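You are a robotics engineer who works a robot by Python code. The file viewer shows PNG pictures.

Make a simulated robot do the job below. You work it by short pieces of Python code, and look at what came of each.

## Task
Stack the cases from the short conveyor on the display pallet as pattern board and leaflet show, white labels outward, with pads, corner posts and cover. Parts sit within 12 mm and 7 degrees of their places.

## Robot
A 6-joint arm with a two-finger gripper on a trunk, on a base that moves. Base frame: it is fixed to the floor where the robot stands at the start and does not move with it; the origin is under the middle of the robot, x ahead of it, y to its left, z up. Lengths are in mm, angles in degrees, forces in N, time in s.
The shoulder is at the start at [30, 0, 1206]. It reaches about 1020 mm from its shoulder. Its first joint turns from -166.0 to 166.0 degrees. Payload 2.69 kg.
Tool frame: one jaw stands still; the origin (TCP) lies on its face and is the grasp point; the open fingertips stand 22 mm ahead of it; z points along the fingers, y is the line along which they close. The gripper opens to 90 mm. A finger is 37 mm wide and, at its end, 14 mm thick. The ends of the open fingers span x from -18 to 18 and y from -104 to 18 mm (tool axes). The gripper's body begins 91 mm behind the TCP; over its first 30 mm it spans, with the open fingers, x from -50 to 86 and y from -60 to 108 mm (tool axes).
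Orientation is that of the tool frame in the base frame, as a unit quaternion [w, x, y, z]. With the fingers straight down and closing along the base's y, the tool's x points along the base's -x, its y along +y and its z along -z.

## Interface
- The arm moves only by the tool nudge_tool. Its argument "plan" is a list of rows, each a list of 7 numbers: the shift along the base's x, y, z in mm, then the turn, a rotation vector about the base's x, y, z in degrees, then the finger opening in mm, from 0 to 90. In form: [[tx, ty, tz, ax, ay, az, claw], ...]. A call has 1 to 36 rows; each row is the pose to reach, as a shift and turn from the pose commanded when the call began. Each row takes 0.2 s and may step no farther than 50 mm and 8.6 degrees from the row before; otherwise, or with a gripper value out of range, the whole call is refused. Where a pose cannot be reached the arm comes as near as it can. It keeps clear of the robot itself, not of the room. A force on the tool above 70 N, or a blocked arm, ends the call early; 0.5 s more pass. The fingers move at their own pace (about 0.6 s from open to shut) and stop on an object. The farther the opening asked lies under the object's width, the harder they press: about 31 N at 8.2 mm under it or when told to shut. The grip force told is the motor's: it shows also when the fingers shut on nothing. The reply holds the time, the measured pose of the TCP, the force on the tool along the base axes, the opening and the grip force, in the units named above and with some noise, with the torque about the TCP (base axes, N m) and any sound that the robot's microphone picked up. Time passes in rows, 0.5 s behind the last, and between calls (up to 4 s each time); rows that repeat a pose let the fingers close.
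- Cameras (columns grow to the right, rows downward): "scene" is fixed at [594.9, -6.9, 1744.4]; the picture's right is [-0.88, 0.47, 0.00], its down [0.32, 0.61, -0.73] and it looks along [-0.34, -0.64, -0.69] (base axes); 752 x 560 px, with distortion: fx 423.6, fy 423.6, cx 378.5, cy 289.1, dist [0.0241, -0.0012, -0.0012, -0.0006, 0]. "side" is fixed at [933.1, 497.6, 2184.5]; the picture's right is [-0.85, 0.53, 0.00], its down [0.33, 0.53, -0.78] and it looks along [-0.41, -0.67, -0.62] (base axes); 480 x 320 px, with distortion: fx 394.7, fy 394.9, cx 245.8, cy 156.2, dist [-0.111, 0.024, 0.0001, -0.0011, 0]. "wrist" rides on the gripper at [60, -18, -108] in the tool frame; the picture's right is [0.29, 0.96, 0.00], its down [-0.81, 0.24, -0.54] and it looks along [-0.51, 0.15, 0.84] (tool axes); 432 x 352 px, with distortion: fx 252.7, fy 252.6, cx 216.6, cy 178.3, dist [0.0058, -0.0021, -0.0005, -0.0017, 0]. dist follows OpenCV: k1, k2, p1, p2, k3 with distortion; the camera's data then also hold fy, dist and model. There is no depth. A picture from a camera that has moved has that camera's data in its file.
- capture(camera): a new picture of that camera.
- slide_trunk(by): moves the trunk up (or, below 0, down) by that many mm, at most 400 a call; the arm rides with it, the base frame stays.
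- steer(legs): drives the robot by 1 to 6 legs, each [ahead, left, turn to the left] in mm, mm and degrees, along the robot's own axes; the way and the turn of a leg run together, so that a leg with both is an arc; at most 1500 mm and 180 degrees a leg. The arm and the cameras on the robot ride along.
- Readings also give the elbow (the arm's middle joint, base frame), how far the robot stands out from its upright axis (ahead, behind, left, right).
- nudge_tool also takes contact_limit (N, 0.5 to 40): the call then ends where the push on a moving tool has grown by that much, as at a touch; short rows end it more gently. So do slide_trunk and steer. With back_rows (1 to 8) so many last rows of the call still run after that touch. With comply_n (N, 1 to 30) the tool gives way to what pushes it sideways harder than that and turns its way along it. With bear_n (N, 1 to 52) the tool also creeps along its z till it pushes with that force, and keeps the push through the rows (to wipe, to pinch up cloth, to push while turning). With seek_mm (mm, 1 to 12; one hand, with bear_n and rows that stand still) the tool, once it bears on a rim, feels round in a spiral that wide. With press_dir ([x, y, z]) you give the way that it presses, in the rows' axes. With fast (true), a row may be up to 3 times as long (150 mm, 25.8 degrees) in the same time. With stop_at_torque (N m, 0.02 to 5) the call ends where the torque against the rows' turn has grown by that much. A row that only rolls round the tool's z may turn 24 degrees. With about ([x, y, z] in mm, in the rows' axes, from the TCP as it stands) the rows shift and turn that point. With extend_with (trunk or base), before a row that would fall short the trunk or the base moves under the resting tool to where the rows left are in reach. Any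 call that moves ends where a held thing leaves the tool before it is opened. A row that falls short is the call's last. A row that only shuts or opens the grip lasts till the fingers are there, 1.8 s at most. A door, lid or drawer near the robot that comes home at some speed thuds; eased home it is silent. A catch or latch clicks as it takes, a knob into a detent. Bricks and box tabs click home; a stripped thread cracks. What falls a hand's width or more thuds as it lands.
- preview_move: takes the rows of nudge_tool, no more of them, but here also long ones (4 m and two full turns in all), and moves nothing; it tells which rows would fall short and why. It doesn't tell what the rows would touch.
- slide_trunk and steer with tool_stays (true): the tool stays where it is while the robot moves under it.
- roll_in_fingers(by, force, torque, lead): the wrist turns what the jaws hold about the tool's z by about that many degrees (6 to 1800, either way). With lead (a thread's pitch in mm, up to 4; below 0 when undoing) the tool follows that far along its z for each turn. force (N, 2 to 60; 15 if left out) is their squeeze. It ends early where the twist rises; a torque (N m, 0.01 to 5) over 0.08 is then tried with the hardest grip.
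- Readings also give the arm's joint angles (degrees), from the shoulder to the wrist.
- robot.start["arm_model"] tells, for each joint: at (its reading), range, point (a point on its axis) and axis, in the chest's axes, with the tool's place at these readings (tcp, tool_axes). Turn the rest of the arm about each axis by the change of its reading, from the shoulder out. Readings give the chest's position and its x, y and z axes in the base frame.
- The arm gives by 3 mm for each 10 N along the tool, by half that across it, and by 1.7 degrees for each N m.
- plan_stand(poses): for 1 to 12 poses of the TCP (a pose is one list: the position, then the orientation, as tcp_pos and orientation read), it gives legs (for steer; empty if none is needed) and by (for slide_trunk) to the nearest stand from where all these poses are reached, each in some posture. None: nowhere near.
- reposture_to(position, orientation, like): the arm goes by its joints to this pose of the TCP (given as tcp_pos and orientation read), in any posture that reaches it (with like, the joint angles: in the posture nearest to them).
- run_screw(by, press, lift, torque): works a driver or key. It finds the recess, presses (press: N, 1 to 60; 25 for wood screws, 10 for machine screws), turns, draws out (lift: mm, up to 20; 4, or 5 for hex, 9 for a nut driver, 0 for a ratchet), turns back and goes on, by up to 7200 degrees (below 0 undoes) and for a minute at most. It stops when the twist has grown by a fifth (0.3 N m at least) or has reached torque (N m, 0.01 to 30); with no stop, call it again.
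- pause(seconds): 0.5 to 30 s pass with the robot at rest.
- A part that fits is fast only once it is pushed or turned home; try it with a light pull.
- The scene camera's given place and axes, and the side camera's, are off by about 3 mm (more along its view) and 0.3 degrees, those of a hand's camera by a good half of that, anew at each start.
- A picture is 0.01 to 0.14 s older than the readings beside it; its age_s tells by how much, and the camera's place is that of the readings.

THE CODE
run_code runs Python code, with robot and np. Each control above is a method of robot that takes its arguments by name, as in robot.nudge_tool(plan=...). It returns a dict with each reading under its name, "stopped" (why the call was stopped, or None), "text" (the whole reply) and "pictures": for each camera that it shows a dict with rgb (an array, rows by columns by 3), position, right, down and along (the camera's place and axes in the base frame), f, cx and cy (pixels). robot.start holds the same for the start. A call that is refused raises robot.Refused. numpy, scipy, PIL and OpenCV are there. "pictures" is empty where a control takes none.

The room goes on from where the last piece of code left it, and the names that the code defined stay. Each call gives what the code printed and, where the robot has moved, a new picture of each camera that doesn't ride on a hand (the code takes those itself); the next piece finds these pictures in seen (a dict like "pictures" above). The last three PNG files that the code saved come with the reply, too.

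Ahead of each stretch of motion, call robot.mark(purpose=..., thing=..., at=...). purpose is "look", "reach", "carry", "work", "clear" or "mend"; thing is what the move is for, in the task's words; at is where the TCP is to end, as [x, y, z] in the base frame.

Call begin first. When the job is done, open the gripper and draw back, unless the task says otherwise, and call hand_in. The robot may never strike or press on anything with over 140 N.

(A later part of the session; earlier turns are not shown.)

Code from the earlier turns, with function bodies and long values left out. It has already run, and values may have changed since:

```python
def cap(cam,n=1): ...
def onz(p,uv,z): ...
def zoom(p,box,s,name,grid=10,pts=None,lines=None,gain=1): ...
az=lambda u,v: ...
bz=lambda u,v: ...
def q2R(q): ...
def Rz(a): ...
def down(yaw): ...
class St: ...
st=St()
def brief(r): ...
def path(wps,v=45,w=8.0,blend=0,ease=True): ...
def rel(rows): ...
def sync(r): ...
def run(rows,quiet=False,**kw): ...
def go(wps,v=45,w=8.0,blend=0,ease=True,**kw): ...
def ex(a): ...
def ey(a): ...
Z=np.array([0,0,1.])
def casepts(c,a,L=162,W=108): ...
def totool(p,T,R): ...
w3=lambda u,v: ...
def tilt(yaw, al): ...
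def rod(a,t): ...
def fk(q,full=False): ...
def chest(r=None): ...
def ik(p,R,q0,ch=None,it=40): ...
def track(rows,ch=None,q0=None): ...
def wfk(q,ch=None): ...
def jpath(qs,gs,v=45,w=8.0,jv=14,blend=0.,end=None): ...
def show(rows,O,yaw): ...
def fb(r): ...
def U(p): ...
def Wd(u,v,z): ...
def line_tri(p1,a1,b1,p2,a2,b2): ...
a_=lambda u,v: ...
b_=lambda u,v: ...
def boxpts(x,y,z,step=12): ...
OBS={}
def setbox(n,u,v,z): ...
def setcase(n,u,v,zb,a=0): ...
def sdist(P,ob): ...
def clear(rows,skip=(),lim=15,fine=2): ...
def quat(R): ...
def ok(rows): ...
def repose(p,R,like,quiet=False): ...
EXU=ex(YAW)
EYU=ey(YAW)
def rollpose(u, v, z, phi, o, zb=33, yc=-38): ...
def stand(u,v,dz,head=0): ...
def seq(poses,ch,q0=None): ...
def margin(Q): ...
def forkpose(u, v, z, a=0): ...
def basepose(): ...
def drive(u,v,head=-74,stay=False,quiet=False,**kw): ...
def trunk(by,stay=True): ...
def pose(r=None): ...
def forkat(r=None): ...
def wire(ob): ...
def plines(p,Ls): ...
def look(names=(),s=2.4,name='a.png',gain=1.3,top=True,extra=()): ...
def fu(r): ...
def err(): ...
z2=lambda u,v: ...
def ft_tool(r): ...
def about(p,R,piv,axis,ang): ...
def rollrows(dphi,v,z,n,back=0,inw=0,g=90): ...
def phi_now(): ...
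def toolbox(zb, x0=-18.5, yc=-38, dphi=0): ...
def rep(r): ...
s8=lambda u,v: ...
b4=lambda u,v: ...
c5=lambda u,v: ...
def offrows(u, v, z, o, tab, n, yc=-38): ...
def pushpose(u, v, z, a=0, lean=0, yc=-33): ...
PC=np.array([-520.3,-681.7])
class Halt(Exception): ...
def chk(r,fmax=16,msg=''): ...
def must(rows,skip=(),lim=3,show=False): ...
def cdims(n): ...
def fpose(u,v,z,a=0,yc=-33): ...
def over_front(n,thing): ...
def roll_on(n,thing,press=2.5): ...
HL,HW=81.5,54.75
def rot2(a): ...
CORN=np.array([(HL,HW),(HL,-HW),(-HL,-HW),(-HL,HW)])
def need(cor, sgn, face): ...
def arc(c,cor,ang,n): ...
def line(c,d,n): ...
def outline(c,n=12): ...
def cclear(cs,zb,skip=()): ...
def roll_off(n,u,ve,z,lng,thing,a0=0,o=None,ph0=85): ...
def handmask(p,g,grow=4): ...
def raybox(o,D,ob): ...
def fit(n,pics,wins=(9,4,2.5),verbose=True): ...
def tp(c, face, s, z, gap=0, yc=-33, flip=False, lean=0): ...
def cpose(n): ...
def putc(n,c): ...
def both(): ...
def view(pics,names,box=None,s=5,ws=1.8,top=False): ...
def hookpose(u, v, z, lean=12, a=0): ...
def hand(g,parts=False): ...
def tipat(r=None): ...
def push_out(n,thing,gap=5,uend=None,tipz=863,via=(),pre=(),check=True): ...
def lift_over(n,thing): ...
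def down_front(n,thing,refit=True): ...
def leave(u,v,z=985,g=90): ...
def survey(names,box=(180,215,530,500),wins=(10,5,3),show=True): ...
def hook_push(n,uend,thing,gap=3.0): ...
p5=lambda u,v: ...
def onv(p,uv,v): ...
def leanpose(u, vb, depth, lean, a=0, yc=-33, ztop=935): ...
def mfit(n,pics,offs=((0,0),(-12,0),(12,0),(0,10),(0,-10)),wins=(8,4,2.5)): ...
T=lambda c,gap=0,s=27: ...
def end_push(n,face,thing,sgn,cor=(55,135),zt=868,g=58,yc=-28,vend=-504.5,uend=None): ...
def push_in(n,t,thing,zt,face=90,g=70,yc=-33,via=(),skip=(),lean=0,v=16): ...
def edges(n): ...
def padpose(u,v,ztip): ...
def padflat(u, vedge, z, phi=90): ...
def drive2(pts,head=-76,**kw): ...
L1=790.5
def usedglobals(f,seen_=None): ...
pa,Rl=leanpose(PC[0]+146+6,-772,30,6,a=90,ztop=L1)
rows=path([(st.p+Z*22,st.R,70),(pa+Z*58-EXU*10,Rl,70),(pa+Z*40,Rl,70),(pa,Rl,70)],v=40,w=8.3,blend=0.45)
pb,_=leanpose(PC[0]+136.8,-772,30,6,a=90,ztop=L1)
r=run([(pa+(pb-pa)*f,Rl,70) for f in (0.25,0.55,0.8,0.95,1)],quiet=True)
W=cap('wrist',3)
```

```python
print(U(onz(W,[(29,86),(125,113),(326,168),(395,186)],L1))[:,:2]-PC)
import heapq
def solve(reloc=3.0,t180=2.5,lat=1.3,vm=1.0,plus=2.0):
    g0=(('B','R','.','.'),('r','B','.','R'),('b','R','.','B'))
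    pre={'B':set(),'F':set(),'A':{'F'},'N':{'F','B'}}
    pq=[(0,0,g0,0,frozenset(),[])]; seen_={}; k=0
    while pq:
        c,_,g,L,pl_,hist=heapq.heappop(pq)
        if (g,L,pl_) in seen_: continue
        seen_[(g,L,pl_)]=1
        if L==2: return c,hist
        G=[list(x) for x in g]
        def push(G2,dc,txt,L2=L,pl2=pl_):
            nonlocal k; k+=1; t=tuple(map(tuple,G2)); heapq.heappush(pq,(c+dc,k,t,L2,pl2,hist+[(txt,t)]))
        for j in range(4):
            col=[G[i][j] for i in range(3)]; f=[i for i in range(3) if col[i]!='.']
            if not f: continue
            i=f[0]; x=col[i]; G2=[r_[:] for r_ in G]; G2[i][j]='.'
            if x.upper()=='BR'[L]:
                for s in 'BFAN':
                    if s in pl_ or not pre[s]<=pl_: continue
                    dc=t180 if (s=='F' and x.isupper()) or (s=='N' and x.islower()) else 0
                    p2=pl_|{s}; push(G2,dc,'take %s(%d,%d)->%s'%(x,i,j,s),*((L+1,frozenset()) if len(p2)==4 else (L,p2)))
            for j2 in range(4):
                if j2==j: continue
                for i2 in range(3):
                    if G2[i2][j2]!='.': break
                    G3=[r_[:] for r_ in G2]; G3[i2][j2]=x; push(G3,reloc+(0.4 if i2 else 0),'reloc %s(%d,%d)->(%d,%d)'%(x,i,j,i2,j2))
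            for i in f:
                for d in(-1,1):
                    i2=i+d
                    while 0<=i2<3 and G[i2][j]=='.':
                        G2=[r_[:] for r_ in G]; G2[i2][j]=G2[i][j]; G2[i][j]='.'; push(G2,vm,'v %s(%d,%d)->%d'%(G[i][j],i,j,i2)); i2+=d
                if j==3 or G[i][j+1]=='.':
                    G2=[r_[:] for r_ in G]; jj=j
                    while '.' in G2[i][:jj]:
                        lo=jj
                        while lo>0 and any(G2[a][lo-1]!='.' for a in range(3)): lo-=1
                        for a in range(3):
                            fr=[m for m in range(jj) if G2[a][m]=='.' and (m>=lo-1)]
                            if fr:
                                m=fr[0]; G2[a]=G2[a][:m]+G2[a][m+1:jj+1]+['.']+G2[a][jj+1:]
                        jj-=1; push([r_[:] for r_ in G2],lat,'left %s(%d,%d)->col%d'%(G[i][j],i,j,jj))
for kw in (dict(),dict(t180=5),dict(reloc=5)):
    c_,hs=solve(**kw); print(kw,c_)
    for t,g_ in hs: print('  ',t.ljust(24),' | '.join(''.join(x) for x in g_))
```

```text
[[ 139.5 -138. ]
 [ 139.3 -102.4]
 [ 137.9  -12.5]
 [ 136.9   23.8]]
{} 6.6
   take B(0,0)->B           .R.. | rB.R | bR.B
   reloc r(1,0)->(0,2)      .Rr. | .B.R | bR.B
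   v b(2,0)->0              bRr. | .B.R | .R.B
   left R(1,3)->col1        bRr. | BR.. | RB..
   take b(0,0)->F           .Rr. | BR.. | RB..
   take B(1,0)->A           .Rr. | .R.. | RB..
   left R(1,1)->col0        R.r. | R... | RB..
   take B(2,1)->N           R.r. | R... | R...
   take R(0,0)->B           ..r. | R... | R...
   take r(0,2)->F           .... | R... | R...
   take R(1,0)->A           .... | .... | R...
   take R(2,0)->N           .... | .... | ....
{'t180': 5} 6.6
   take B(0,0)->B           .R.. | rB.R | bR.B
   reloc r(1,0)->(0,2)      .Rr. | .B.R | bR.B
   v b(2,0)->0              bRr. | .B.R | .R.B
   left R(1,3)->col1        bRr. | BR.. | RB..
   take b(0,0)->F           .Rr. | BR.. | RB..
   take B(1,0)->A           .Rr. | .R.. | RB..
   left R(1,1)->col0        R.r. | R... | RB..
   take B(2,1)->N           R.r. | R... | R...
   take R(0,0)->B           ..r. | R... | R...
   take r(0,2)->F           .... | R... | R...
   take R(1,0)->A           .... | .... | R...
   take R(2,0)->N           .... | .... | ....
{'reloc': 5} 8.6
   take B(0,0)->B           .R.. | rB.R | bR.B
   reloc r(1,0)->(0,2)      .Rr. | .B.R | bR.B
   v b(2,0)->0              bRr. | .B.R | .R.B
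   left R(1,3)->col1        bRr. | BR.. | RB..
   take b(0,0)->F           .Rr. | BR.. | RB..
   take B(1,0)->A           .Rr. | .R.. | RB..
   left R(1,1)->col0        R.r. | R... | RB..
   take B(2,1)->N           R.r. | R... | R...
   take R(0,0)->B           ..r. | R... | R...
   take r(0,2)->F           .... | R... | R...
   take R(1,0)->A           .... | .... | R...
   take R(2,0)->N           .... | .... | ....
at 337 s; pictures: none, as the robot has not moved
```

```python
def leftstep(G,i,j):
    if '.' not in G[i][:j]: return None
    m=max(k for k in range(j) if G[i][k]=='.'); train={(i,k) for k in range(m+1,j+1)}
    others=lambda c:[a for a in range(3) if G[a][c]!='.' and (a,c) not in train]
    stalled={}
    for c in range(j+1):
        stalled[c]=any(c==0 or (G[a][c-1]!='.' and stalled[c-1]) for a in others(c))
    lo=m
    while lo>0 and others(lo) and not stalled[lo] and others(lo-1): lo-=1
    H=[r_[:] for r_ in G]
    for c in range(lo,j+1):
        mv=[a for a in others(c) if not stalled[c]]
        if mv and stalled[c-1]: return None    # half dragged: not predictable
        for a in mv+([i] if (i,c) in train else []): H[a][c-1]=G[a][c]; H[a][c]='.'
    return H
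def solve(reloc=3.0,t180=2.5,lat=1.3,vm=1.0,nsol=4):
    g0=(('B','R','.','.'),('r','B','.','R'),('b','R','.','B'))
    pre={'B':set(),'F':set(),'A':{'F'},'N':{'F','B'}}
    pq=[(0,0,g0,0,frozenset(),[])]; seen_={}; k=0; out=[]
    while pq:
        c,_,g,L,pl_,hist=heapq.heappop(pq)
        if L==1 and (g,L,pl_) not in seen_ and not pl_:
            out.append((c,hist))
            if len(out)>=nsol: return out
        if (g,L,pl_) in seen_ or L==1: seen_[(g,L,pl_)]=1; continue
        seen_[(g,L,pl_)]=1
        G=[list(x) for x in g]
        def push(G2,dc,txt,L2=L,pl2=pl_):
            nonlocal k; k+=1; t=tuple(map(tuple,G2)); heapq.heappush(pq,(c+dc,k,t,L2,pl2,hist+[(txt,t)]))
        for j in range(4):
            f=[i for i in range(3) if G[i][j]!='.']
            if not f: continue
            i=f[0]; x=G[i][j]; G2=[r_[:] for r_ in G]; G2[i][j]='.'
            if x.upper()=='BR'[L]:
                for s in 'BFAN':
                    if s in pl_ or not pre[s]<=pl_: continue
                    dc=t180 if (s=='F' and x.isupper()) or (s=='N' and x.islower()) else 0
                    p2=pl_|{s}; push(G2,dc,'take %s(%d,%d)->%s'%(x,i,j,s),*((L+1,frozenset()) if len(p2)==4 else (L,p2)))
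            for j2 in range(4):
                if j2==j: continue
                for i2 in range(3):
                    if G2[i2][j2]!='.': break
                    G3=[r_[:] for r_ in G2]; G3[i2][j2]=x; push(G3,reloc+(0.4 if i2 else 0),'reloc %s(%d,%d)->(%d,%d)'%(x,i,j,i2,j2))
            for i in f:
                for d in(-1,1):
                    i2=i+d
                    while 0<=i2<3 and G[i2][j]=='.':
                        G2=[r_[:] for r_ in G]; G2[i2][j]=G2[i][j]; G2[i][j]='.'; push(G2,vm,'v %s(%d,%d)->%d'%(G[i][j],i,j,i2)); i2+=d
                if j==3 or G[i][j+1]=='.':
                    G2=G; jj=j
                    while jj>0:
                        G2=leftstep(G2,i,jj)
                        if G2 is None: break
                        jj-=1; push(G2,lat,'left %s(%d,%d)->col%d'%(G[i][j],i,j,jj))
    return out
for c_,hs in solve(nsol=6):
    print(c_)
    for t,g_ in hs: print('  ',t.ljust(24),' | '.join(''.join(x) for x in g_))
```

```text
5.7
   take B(0,0)->B           .R.. | rB.R | bR.B
   reloc r(1,0)->(2,2)      .R.. | .B.R | bRrB
   v b(2,0)->0              bR.. | .B.R | .RrB
   left R(1,3)->col1        bR.. | BR.. | .RrB
   take b(0,0)->F           .R.. | BR.. | .RrB
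   take B(1,0)->A           .R.. | .R.. | .RrB
   take B(2,3)->N           .R.. | .R.. | .Rr.
6.6
   take B(0,0)->B           .R.. | rB.R | bR.B
   left R(1,3)->col2        .R.. | rBR. | bRB.
   reloc r(1,0)->(0,3)      .R.r | .BR. | bRB.
   v b(2,0)->0              bR.r | .BR. | .RB.
   left R(1,2)->col1        bR.r | BR.. | .RB.
   take b(0,0)->F           .R.r | BR.. | .RB.
   take B(1,0)->A           .R.r | .R.. | .RB.
   take B(2,2)->N           .R.r | .R.. | .R..
6.7
   take B(0,0)->B           .R.. | rB.R | bR.B
   reloc r(1,0)->(2,2)      .R.. | .B.R | bRrB
   v b(2,0)->0              bR.. | .B.R | .RrB
   left R(1,3)->col1        bR.. | BR.. | .RrB
   take b(0,0)->F           .R.. | BR.. | .RrB
   take B(1,0)->A           .R.. | .R.. | .RrB
   v r(2,2)->1              .R.. | .Rr. | .R.B
   take B(2,3)->N           .R.. | .Rr. | .R..
6.7
   take B(0,0)->B           .R.. | rB.R | bR.B
   reloc r(1,0)->(2,2)      .R.. | .B.R | bRrB
   v b(2,0)->0              bR.. | .B.R | .RrB
   left R(1,3)->col1        bR.. | BR.. | .RrB
   take b(0,0)->F           .R.. | BR.. | .RrB
   take B(1,0)->A           .R.. | .R.. | .RrB
   v r(2,2)->0              .Rr. | .R.. | .R.B
   take B(2,3)->N           .Rr. | .R.. | .R..
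7.0
   take B(0,0)->B           .R.. | rB.R | bR.B
   reloc r(1,0)->(2,2)      .R.. | .B.R | bRrB
   v b(2,0)->0              bR.. | .B.R | .RrB
   left B(1,1)->col0        bR.. | B..R | .RrB
   take b(0,0)->F           .R.. | B..R | .RrB
   take B(1,0)->A           .R.. | ...R | .RrB
   left R(1,3)->col1        R... | .R.. | RrB.
   take B(2,2)->N           R... | .R.. | Rr..
7.0
   take B(0,0)->B           .R.. | rB.R | bR.B
   reloc r(1,0)->(2,2)      .R.. | .B.R | bRrB
   v b(2,0)->0              bR.. | .B.R | .RrB
   left B(1,1)->col0        bR.. | B..R | .RrB
   take b(0,0)->F           .R.. | B..R | .RrB
   take B(1,0)->A           .R.. | ...R | .RrB
   left R(1,3)->col0        R... | R... | RrB.
   take B(2,2)->N           R... | R... | Rr..
at 337 s; pictures: none, as the robot has not moved
```

```python
putc('03',[PC[0]+138.3-HW,-739,-89.1])
L1P=794.0
pe_,Re_=fpose(-520,-640,990)
robot.mark(purpose='clear',thing='green case',at=list(map(float,pe_)))
rows=path([(st.p+EXU*5+Z*6,st.R,70),(st.p+EXU*3+Z*55,st.R,70),(st.p-EXU*50+Z*130,Rz(-25)@st.R,70),(pe_,Re_,70)],v=45,w=8.3,blend=0.5); must(rows,lim=0.5,show=True)
r=run(rows,quiet=True); chk(r,4)
robot.mark(purpose='reach',thing='blue case',at=list(map(float,fpose(-194,-636,863)[0])))
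r=drive(345,-170,-76)
survey(['01','02','10','12','20','21','13','23'])
```

```text
clear {('03', 'F'): (3.1, 0), ('pad1', 'F'): (7.4, 0), ('03', 'M'): (2.0, 0), ('pad1', 'M'): (12.0, 0)}
t 343.0 tcp [156.3, -621.5, 1013.1] F [-0.1, -0.5, -0.2] M [0.0, 0.01, 0.01] open 69.4 0.1 J [37.6, 23.2, 0.0, 79.5, 0.0, 77.0, -40.5] stop None
  base [ 345.2 -161.4] -75.8 tcp [ -21.1 -640.5 1013.1]
  fit 01 too few edges
  fit 02 [ -20.7 -548.1   -8.4] moved [11.3  9.2 -8.4] n 45 inl 0.91
  fit 10 too few edges
  fit 12 [ -41.1 -710.1   -0. ] moved [ 0.8  0.8 -0. ] n 96 inl 1.00
  fit 20 [-210.4 -871.9    0.7] moved [-0.6 -1.6  1.9] n 19 inl 1.00
  fit 21 [ -45.  -872.2   -0.1] moved [-2.9 -1.3 -0.4] n 139 inl 0.99
  fit 13 [ 390.5 -715.9   -1.6] moved [0.6 0.5 0.6] n 198 inl 1.00
  fit 23 [ 389.5 -873.1   -1.5] moved [ 0.1 -0.2  0.1] n 169 inl 0.99
at 343 s; pictures: scene, side, a.png
```

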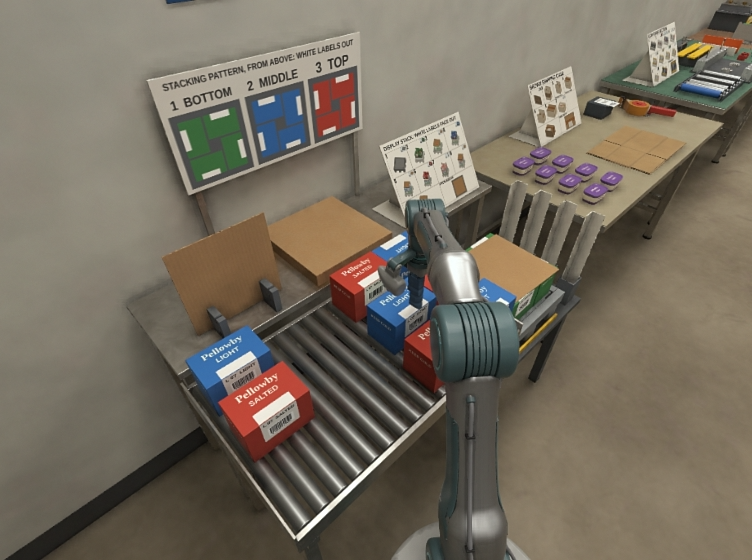

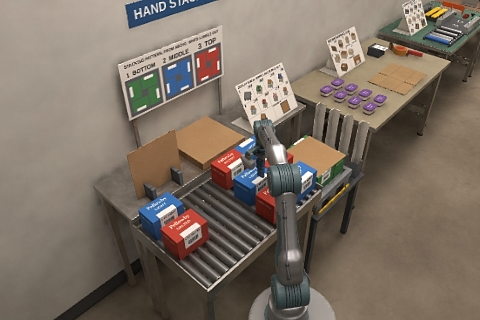

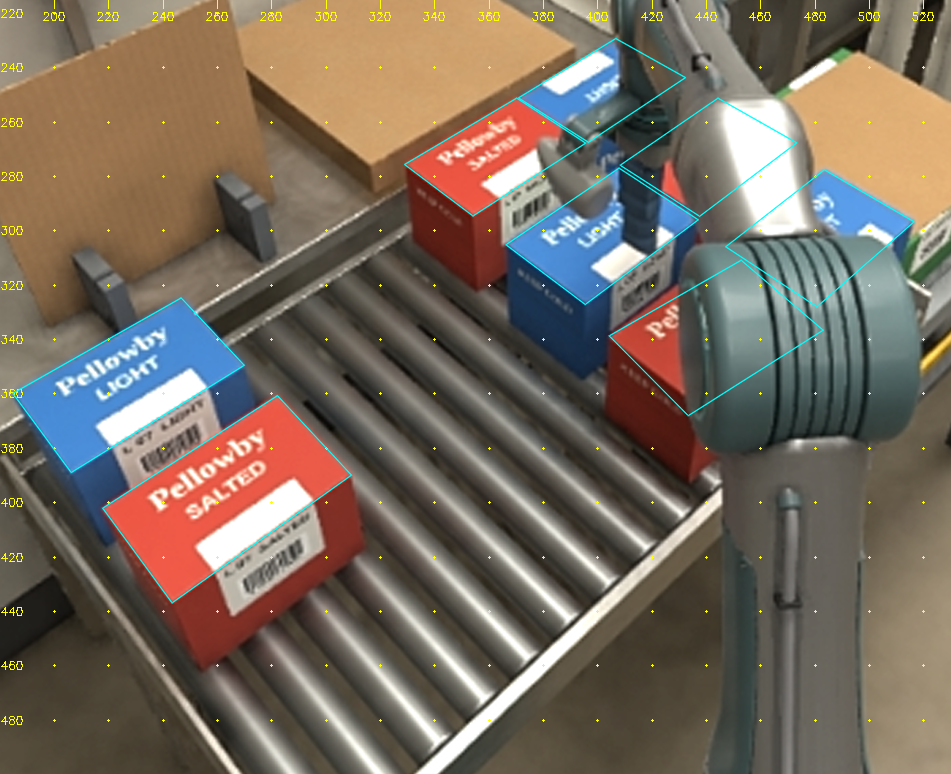

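```python
putc('02',[-32,-557.3,0])
push_out('01','blue case',gap=4,uend=-199)
lift_over('01','blue case')
pics=both(); fit('01',pics[:1]); view(pics,['01'])
```

```text
fit 01 [-198.7 -556.6    0. ] moved [-4.4  1.1  0.1] n 37 inl 0.95
  phi 0.1 Fw [-0.1 -3.8  1.2] Ft [-3.8 -0.1 -1.2] Mt [0.01, 0.07, -0.14] fork [-201.6 -574.   863.5] J [51.6, 35.9, 0.0, 78.5, 0.1, 65.1, -53.6] 
  face at -446.0
  fit 01 [-198.3 -502.7   -0.7] moved [-1.7 -2.  -0.7] n 76 inl 0.75
at 350 s; pictures: scene, side, a.png
```

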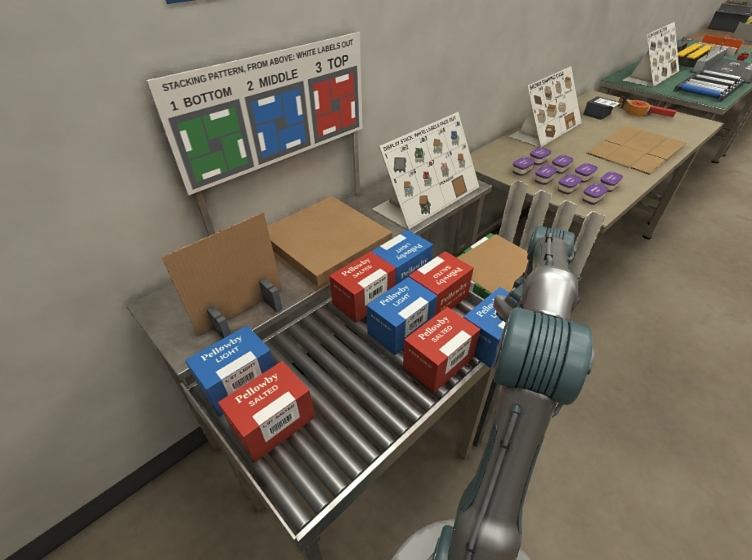

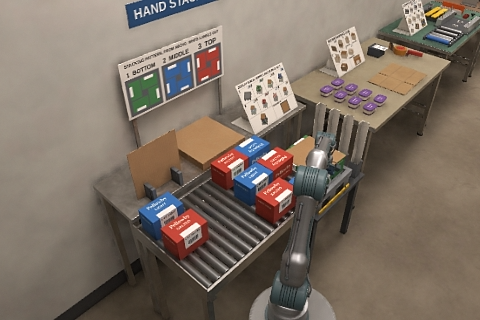

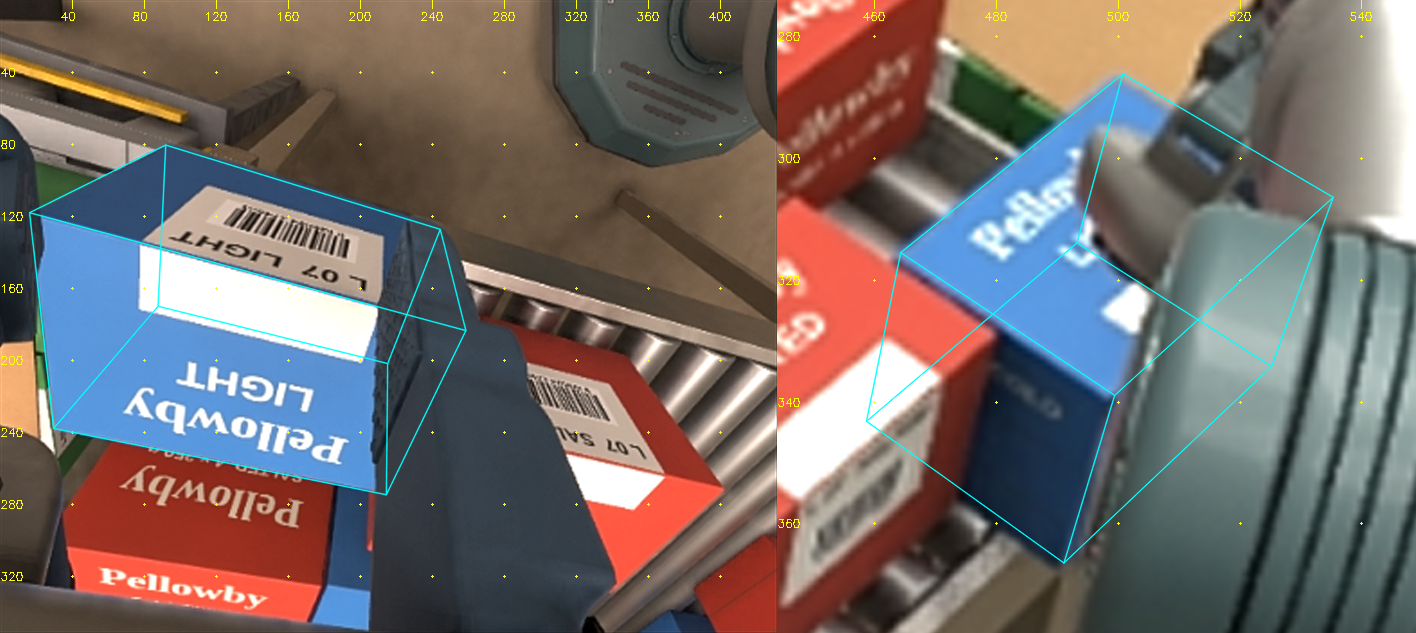

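```python
down_front('01','blue case'); roll_on('01','blue case')
print(forkat(),basepose())
```

```text
phi 0.1 Fw [-0.5 -0.1  0.6] Ft [-0.1 -0.5 -0.6] Mt [-0.0, 0.01, -0.04] fork [-199.1 -428.   827.5] J [63.5, 28.2, 0.0, 98.0, 0.0, 53.5, -65.4] stopped in row 5: the force on the tool changed by as much as was asked; the commanded pose now lies on the row's line, as far along as the tool got
  phi 39.4 Fw [-0.1  6.7  2.1] Ft [ 3.8 -0.1 -5.9] Mt [0.0, -0.26, 0.25] fork [-198.8 -431.1  795.8] J [80.1, 30.9, 0.0, 110.8, 57.3, 48.3, -125.3] 
  phi 88.7 Fw [ -0.4   0.1 -10.4] Ft [10.4 -0.5  0.1] Mt [-0.01, -0.31, 0.39] fork [-197.4 -390.8  782.1] J [95.6, 55.4, 0.0, 107.3, 82.5, 90.9, -162.3] 
  weight 10.4 CoM y,z -38.0 -30.0
[-197.4 -390.8  782.1] (array([ 344.9, -161.4]), -75.8)
at 358 s; pictures: scene, side
```

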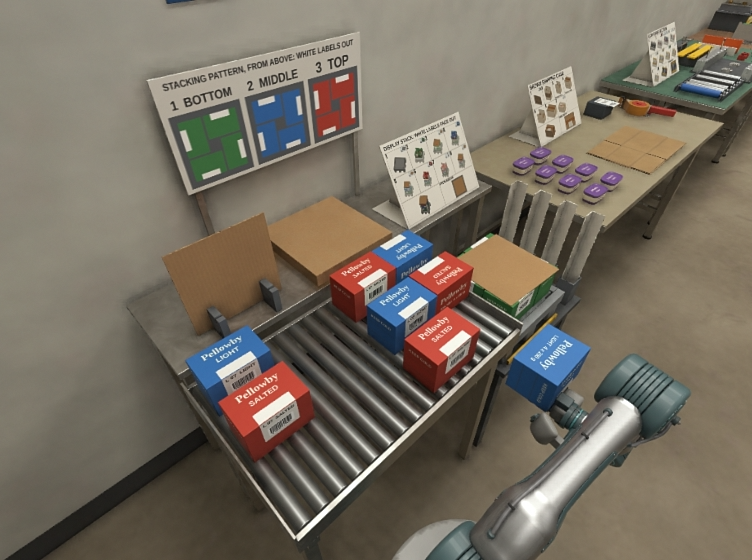

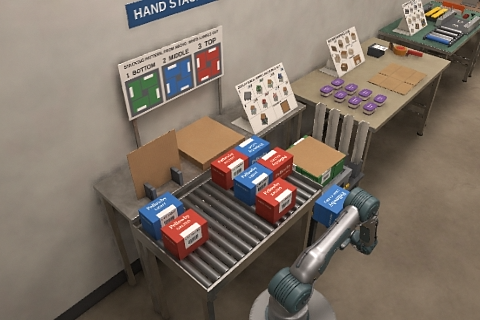

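```python
print(CORN)
for cor in [(101,33),(105,33),(108,33),(105,-33),(120,33),(105,55),(90,40)]: print(cor,need(cor,1,90))
for cor in [(-55,-130),(55,-130),(0,-130),(55,-110),(55,-160),(82,-130),(30,-130)]: print(cor,need(cor,1,0))
ROFF=np.array([0,-544.5-PC[1]+24-HW])
c0=np.array([0,ROFF[1],0.]); c1=arc(c0,(105,33),45,1)[-1]; c2=arc(c1,(55,-130),45,1)[-1]; print(c0,c1,c2,'target',-140+HW,-140+HL)
```

```text
[[ 81.5  54.8]
 [ 81.5 -54.8]
 [-81.5 -54.8]
 [-81.5  54.8]]
(101, 33) (-11, 85)
(105, 33) (-12, 78)
(108, 33) (-12, 74)
(105, -33) (12, 56)
(120, 33) (-13, 62)
(105, 55) (-26, 70)
(90, 40) (-12, 108)
(-55, -130) (17, 30)
(55, -130) (-17, 81)
(0, -130) (0, 66)
(55, -110) (-18, 93)
(55, -160) (-16, 67)
(82, -130) (-27, 87)
(30, -130) (-9, 76)
[  0.  106.5   0. ] [54.1 41.9 45. ] [ 54.9 -66.2  90. ] target -85.25 -58.5
at 358 s; pictures: none, as the robot has not moved
```

```python
UD=PC[0]-16.6
robot.mark(purpose='carry',thing='blue case',at=list(map(float,rollpose(UD,-544.5,793,0,24,29)[0])))
r=drive(15,-168,-76); rep(r)
OBS['pad1']=(np.array([PC[0],PC[1]+4,792.3]),np.array([135.5,135.5,1.8]),-1.0)
roll_off('01',UD,-544.5,793,True,'blue case')
setcase('01',*cpose('01')[:2],L1P+2,0)
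pics=both(); view(pics,['01'])
```

```text
t 369.2 tcp [-373.4, -490.2, 781.7] F [-0.3, -0.1, -11.0] M [-0.21, -0.47, 0.05] open 88.4 0.1 J [95.6, 55.4, 0.0, 107.3, 82.5, 90.9, -162.2] stop None
  base [  12.3 -166.8] -76.2 tcp [-494.1 -368.3  781.7]
  phi 88.6 Fw [ -0.3  -0.  -11. ] Ft [11.  -0.5  0.3] Mt [-0.06, -0.33, 0.4] fork [-532.3 -389.9  780.6] J [95.6, 55.4, 0.0, 107.3, 82.5, 90.9, -162.2] 
  joints (9, 6, 41, 0)
  phi 43.6 Fw [ 0.6  6.8 -5.3] Ft [ 8.6  0.5 -0.8] Mt [-0.22, 0.06, 0.21] fork [-537.1 -506.9  770.8] J [73.8, 36.4, 0.0, 107.8, 66.7, 46.9, -128.5] 
  phi 0.2 Fw [1. 3. 2.] Ft [ 2.9  1.  -2. ] Mt [0.1, -0.02, 0.21] fork [-538.9 -502.7  802.3] J [57.2, 34.6, 0.0, 91.1, 0.1, 54.0, -59.6] 
  case at [-538.8 -575.4  849.5]
at 375 s; pictures: scene, side, a.png
```

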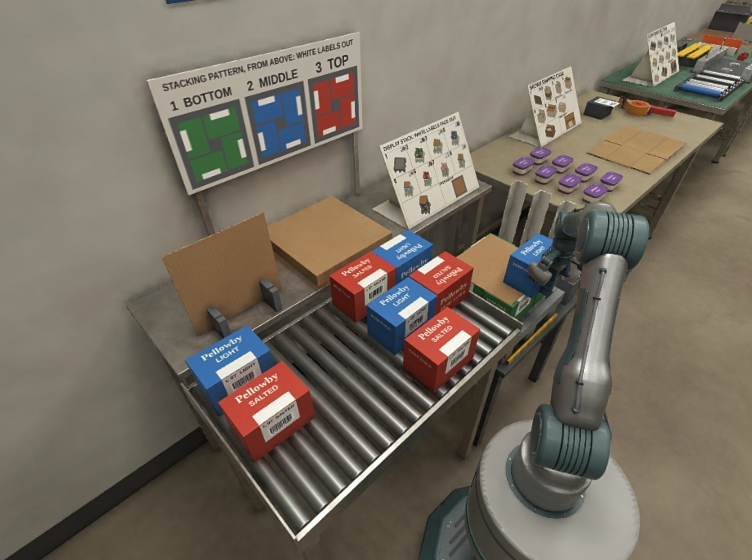

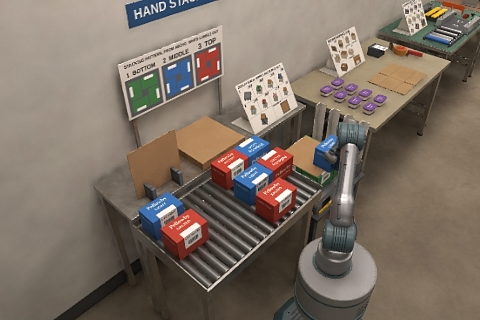

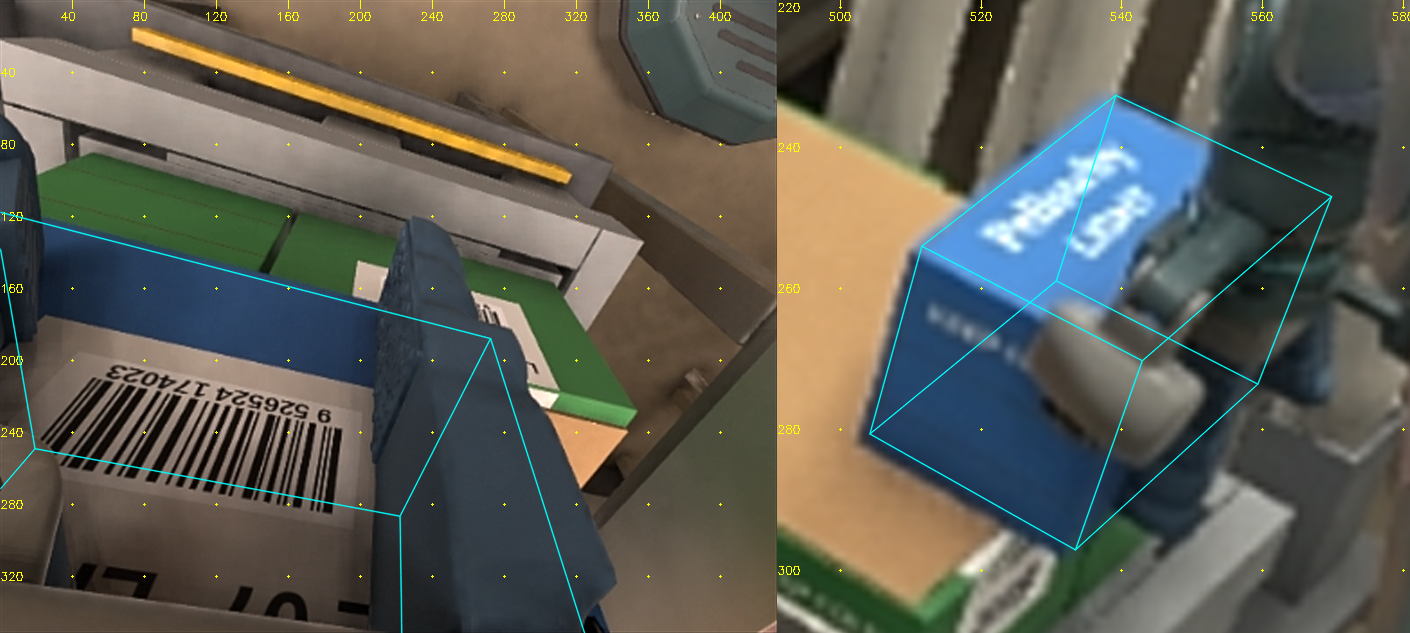

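```python
W=cap('wrist',4); S=cap('scene',6); W_off1=W
sq=lambda hh,z,c=PC,a=0:[Wd(*(np.array(c[:2])+rot2(a)@np.array([a_u*hh,a_v*hh])),z) for a_u,a_v in[(-1,-1),(-1,1),(1,1),(1,-1),(-1,-1)]]
zoom(W,(0,40,150,140),7,'a.png',10,gain=1.4,lines=plines(W,[sq(145,675),sq(150,675),sq(180,675)]))
zoom(W,(250,90,380,280),6,'b.png',10,gain=1.4,lines=plines(W,[sq(145,675),sq(150,675),sq(180,675),sq(135.5,794)]))
zoom(S,(440,220,570,330),8,'c.png',10,gain=1.2,lines=plines(S,[sq(135.5,794)]))
```

```text
at 375 s; pictures: a.png, b.png, c.png
```

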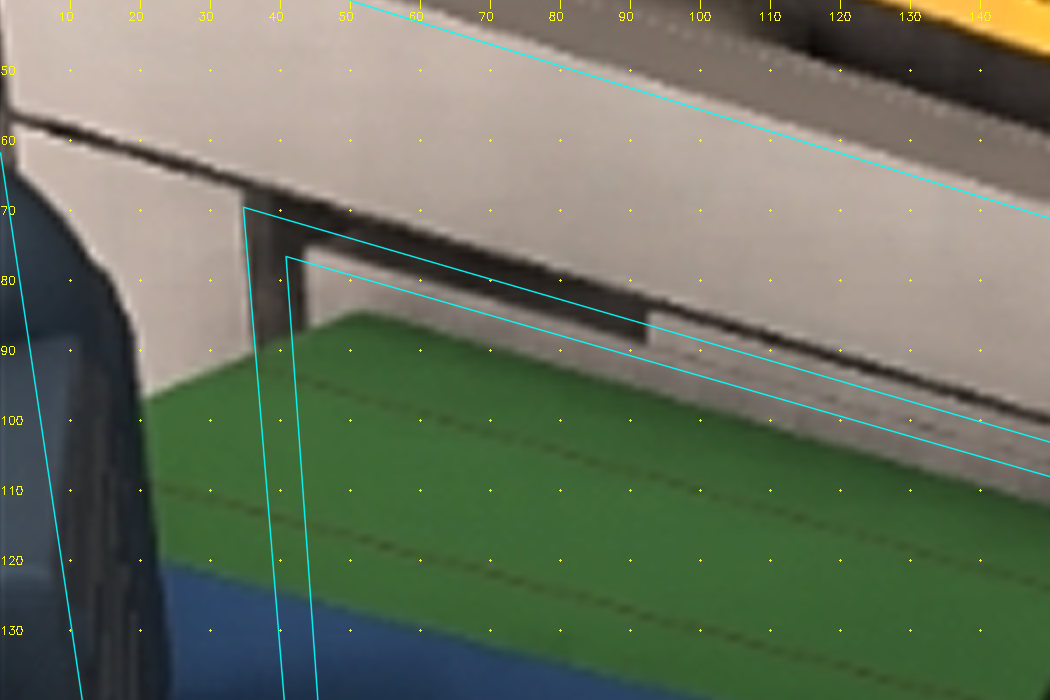

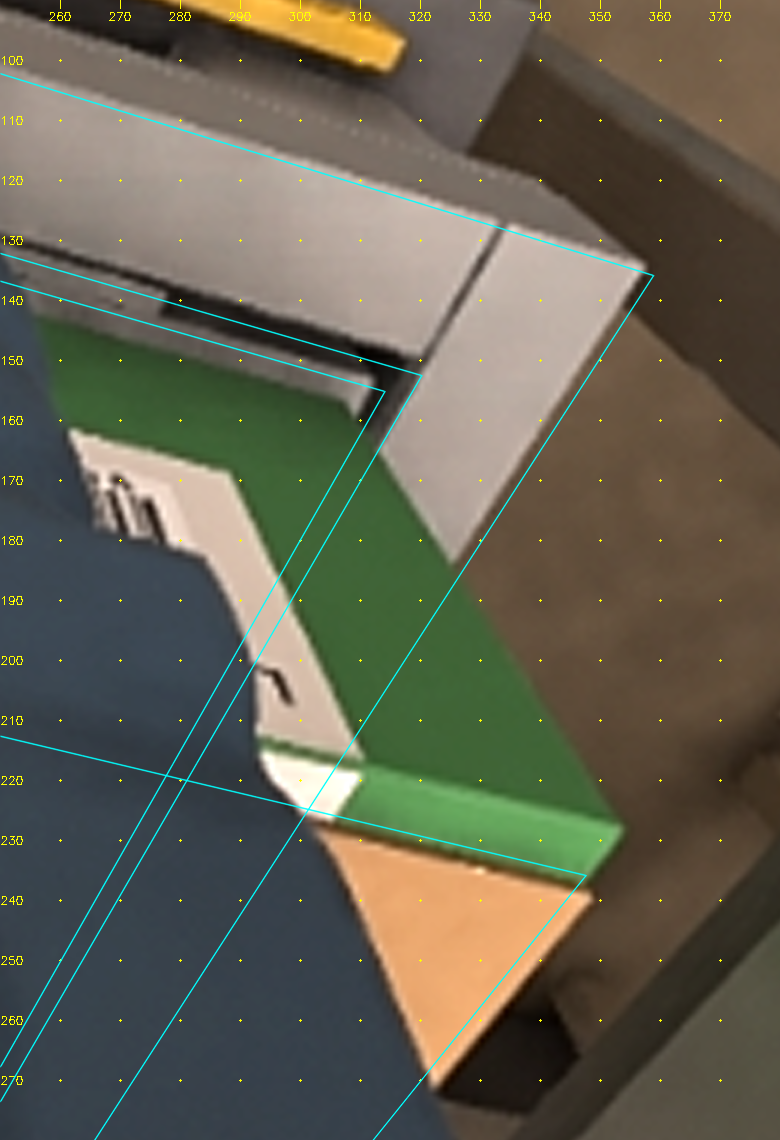

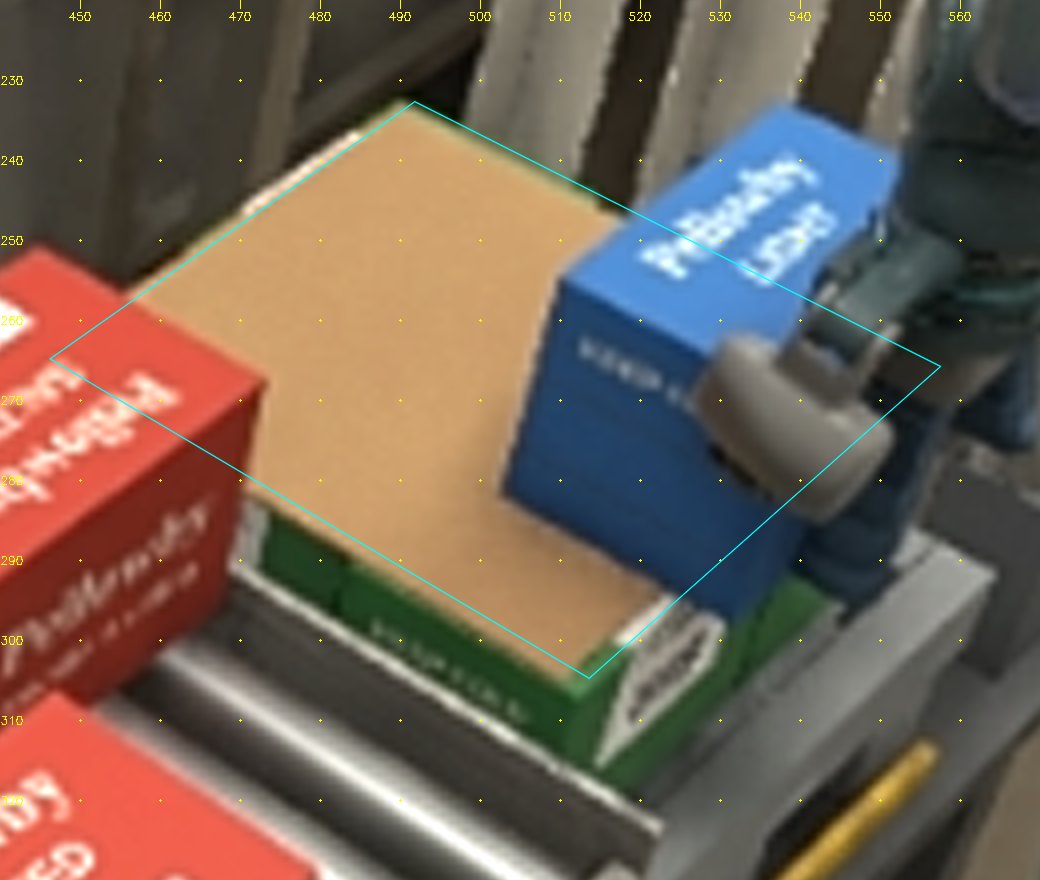

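```python
for z in (672,675):
    print(z,(U(onz(W,[(43.5,75.3),(34.7,66.3),(92.5,89),(92.5,82),(312.3,153),(320.5,149.5),(276.5,142),(51.5,84.5),(308,157.5),(357.5,133.5)],z))[:,:2]-PC).round(1).tolist())
print('green top corner',U(onz(W,(354,227.7),L1))[:,:2]-PC,'pad',U(onz(W,[(348.7,239.5),(304,229),(322,271.5)],794))[:,:2]-PC)
print('blue bottom edge',U(onz(W,[(26,121),(120,144.5),(212,167.5)],794))[:,:2]-PC, cpose('01')[:2]-PC)
Spad0=S
c0=cpose('01'); zt=L1P+24
TT=lambda c,gap=0:(*tp(c,90,-30,zt,gap),70)
cs=arc(c0,(100,-33),45,12)
rows=path([(st.p+EYU*3+Z*4,st.R,90),TT(c0,3),TT(c0,0.5)],v=16,blend=0.4); must(rows+[TT(x) for x in cs],skip=['01'],show=True); print(margin(track(rows+[TT(x) for x in cs])),cs[-1][:2]-PC)
```

```text
672 [[-144.1, 145.9], [-151.5, 152.0], [-98.8, 146.4], [-99.0, 153.2], [143.4, 145.8], [150.1, 152.4], [98.7, 146.6], [-137.2, 139.1], [141.4, 139.2], [179.1, 181.3]]
675 [[-142.4, 147.0], [-149.7, 153.0], [-97.6, 147.5], [-97.8, 154.2], [141.8, 146.9], [148.4, 153.5], [97.6, 147.7], [-135.6, 140.3], [139.8, 140.3], [177.0, 181.9]]
green top corner [[138.8 141.7]] pad [[138.4 132.4]
 [101.  132.3]
 [138.   92.9]]
blue bottom edge [[-86.1 161.7]
 [-34.7 162.3]
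 [ 21.7 163. ]] [-18.5 106.3]
  clear {}
(43, 5, 54, 0) [-12.6  25.9]
at 375 s; pictures: scene, side
```

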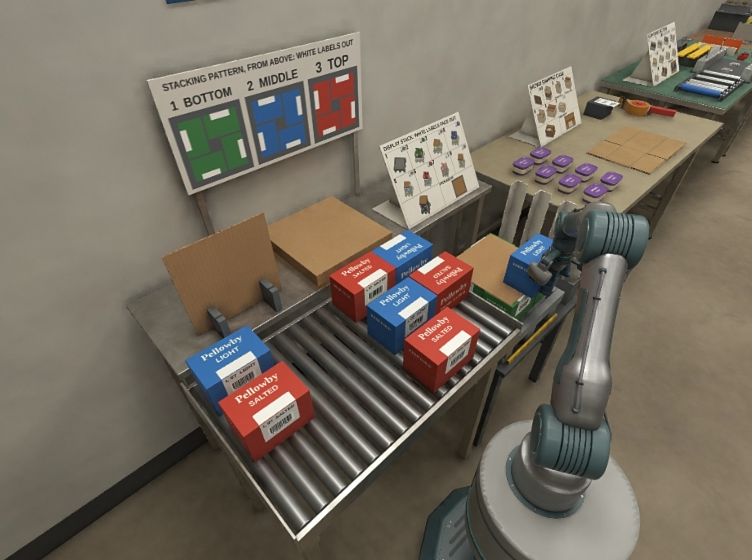

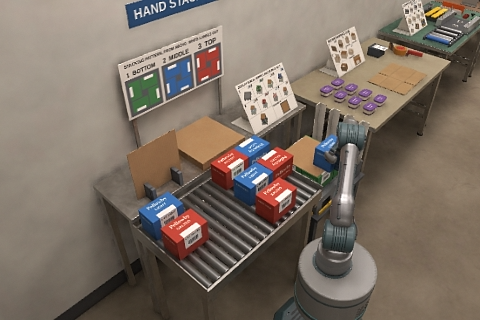

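```python
PC0=PC.copy(); PC=np.array([-520.6,-678.0]); HS=138
OBS['pad1']=(np.array([PC0[0]+3,PC0[1]-3.2,792.3]),np.array([135.5,135.5,1.8]),0.0)
pe_,Re_=fpose(-452,-745,935)
robot.mark(purpose='mend',thing='green case',at=list(map(float,leanpose(-575,-829,28,12,ztop=L1)[0])))
rows=path([(st.p+EYU*9+Z*10,st.R,90),(st.p+EYU*9+Z*128,st.R,85),(pe_,Re_,70)],v=45,blend=0.5); must(rows,lim=0,show=True)
r=run(rows,quiet=True); chk(r,4)
r=drive(-118,-175,-76)
ph,Rl=leanpose(-575,-824-9,-14,12,ztop=L1)
rows=path([(ph,Rl,70)],v=42); must(rows,lim=3,show=True); r=run(rows,quiet=True); chk(r,4); print(U(err()))
W=cap('wrist',3); zoom(W,(0,0,432,352),2.4,'a.png',40,gain=1.1,lines=plines(W,[wire(OBS[n])[1] for n in ('03','00','pad1')]))
```

```text
clear {('01', 'F'): (4.1, 0), ('01', 'M'): (4.1, 0), ('01', 'body'): (3.8, 0)}
t 379.5 tcp [-323.2, -877.9, 960.6] F [0.2, -0.3, 0.5] M [-0.02, -0.01, 0.02] open 69.6 0.1 J [36.0, 45.4, 0.0, 49.8, -0.1, 84.7, -38.4] stop None
  base [-122.6 -180.3] -76.3 tcp [-552.7 -754.8  960.6]
  clear {('00', 'F'): (16.0, 5), ('pad1', 'F'): (15.3, 5), ('pad1', 'M'): (15.8, 5), ('00', 'M'): (16.9, 5)}
[-0.6 -0.5  1.4]
at 381 s; pictures: scene, side, a.png
```

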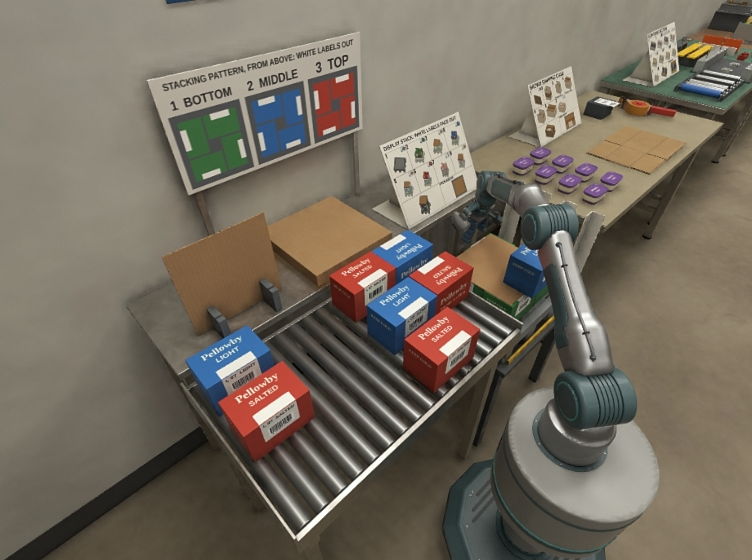

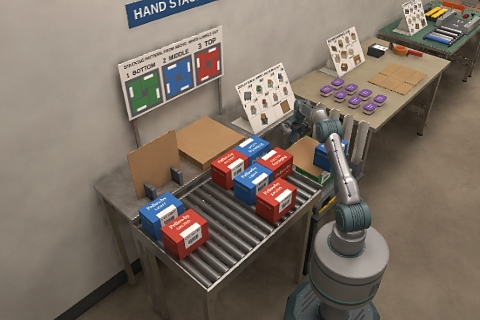

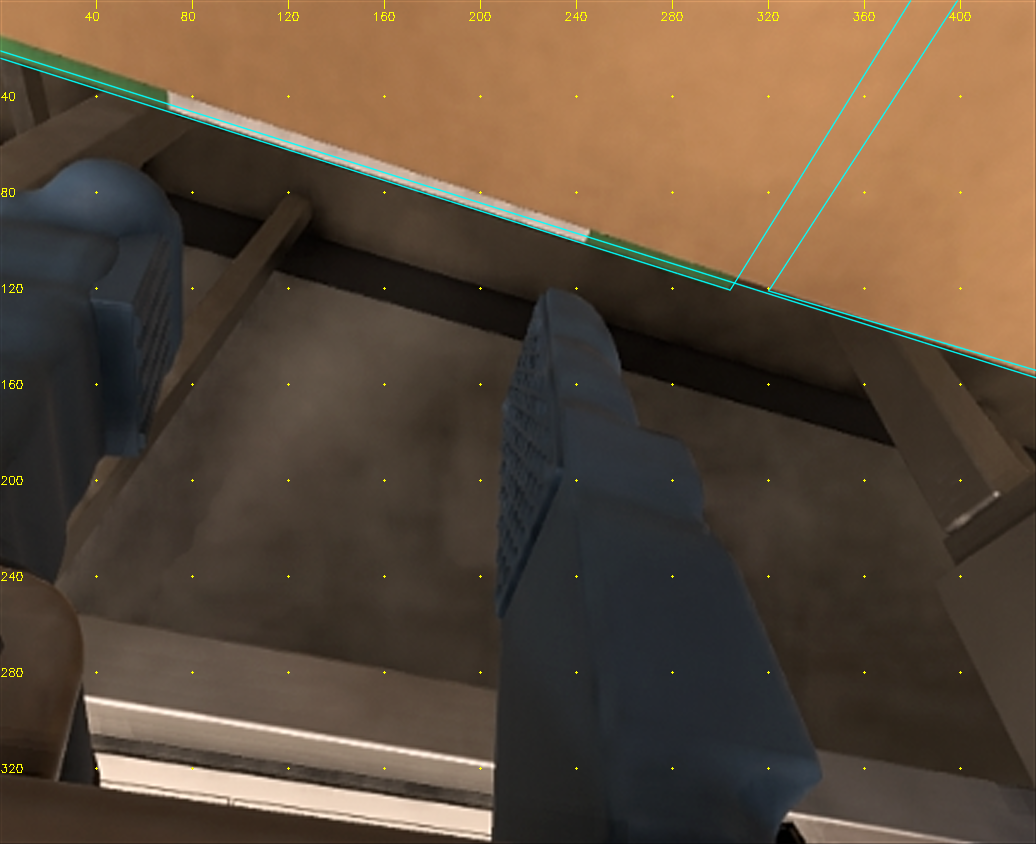

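```python
pa,_=leanpose(-577,-824-4,30,12,ztop=L1); pb,_=leanpose(-577,-811.5,30,12,ztop=L1)
rows=path([(pa,Rl,70)],v=22); must(rows,lim=1); r=run(rows,quiet=True); chk(r,3,'dip')
robot.mark(purpose='mend',thing='green case',at=list(map(float,pb)))
r=run([(pa+(pb-pa)*f,Rl,70) for f in (0.2,0.45,0.65,0.82,0.94,1)],quiet=True); rep(r); chk(r,22); print(U(err()))
W=cap('wrist',3); zoom(W,(0,0,432,352),2.4,'a.png',40,gain=1.1,lines=plines(W,[[Wd(-700,v_,L1),Wd(-380,v_,L1)] for v_ in(-824,-814.5)]))
```

```text
phi 11.9 Fw [  1.  -10.1   1.3] Ft [-10.1   0.9   0.8] Mt [0.03, 0.05, -0.1] fork [-581.6 -839.3  767.1] J [33.9, 54.5, 0.0, 59.9, 8.4, 55.8, -40.7] 
[-0.5  2.4 -1.8]
at 384 s; pictures: scene, side, a.png
```

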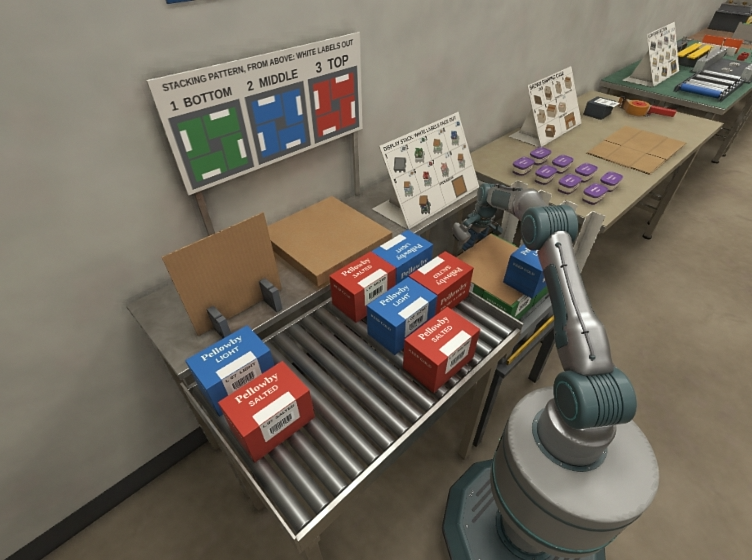

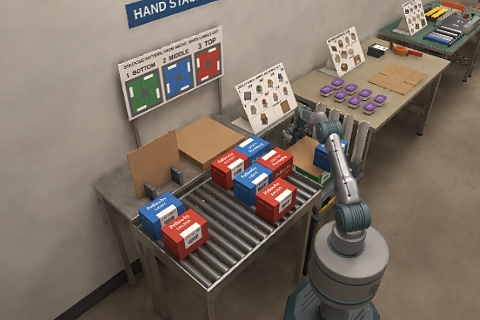

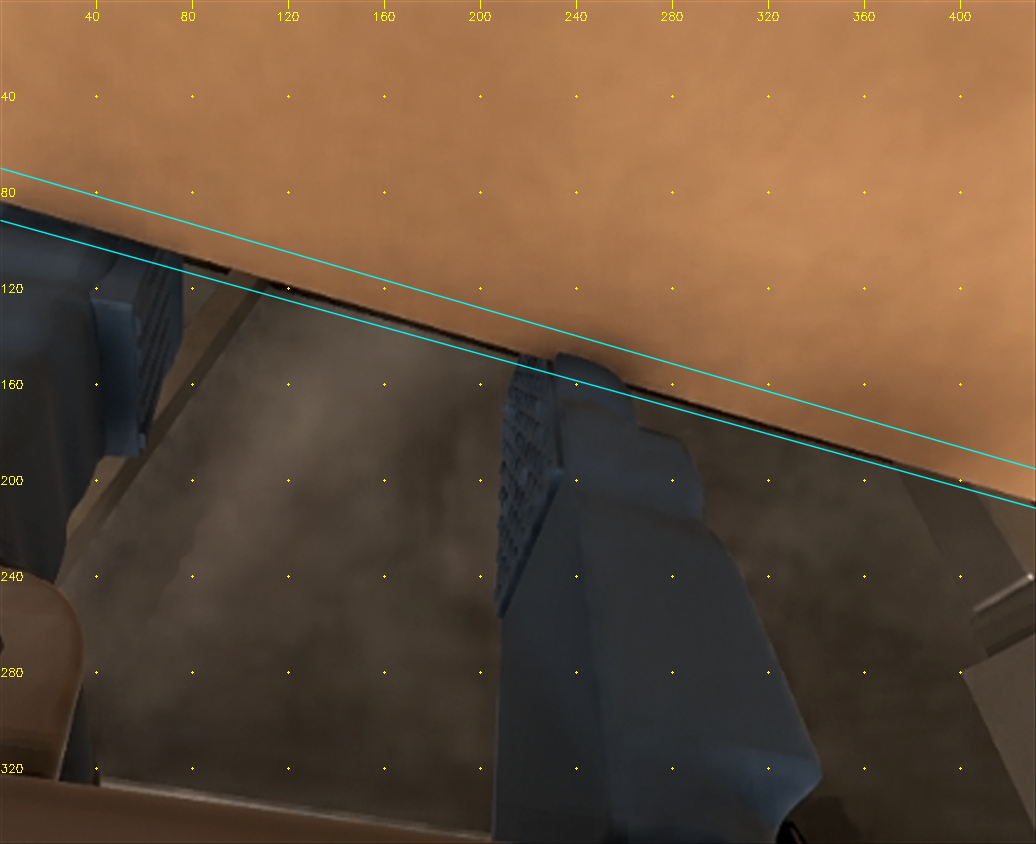

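```python
print(U(onz(W,[(2,84),(120,119),(200,143.5),(300,172),(430,208.5)],794)))
p,R=pose(); X=onz(W,[(40,95),(224,149)],794); print((X-p)@R)
```

```text
[[-629.8 -817.7  794. ]
 [-588.  -818.5  794. ]
 [-555.5 -819.4  794. ]
 [-509.5 -819.7  794. ]
 [-439.5 -819.7  794. ]]
[[ 15.5 -73.5  -8.6]
 [ 14.4  -1.7  -8.7]]
at 384 s; pictures: none, as the robot has not moved
```

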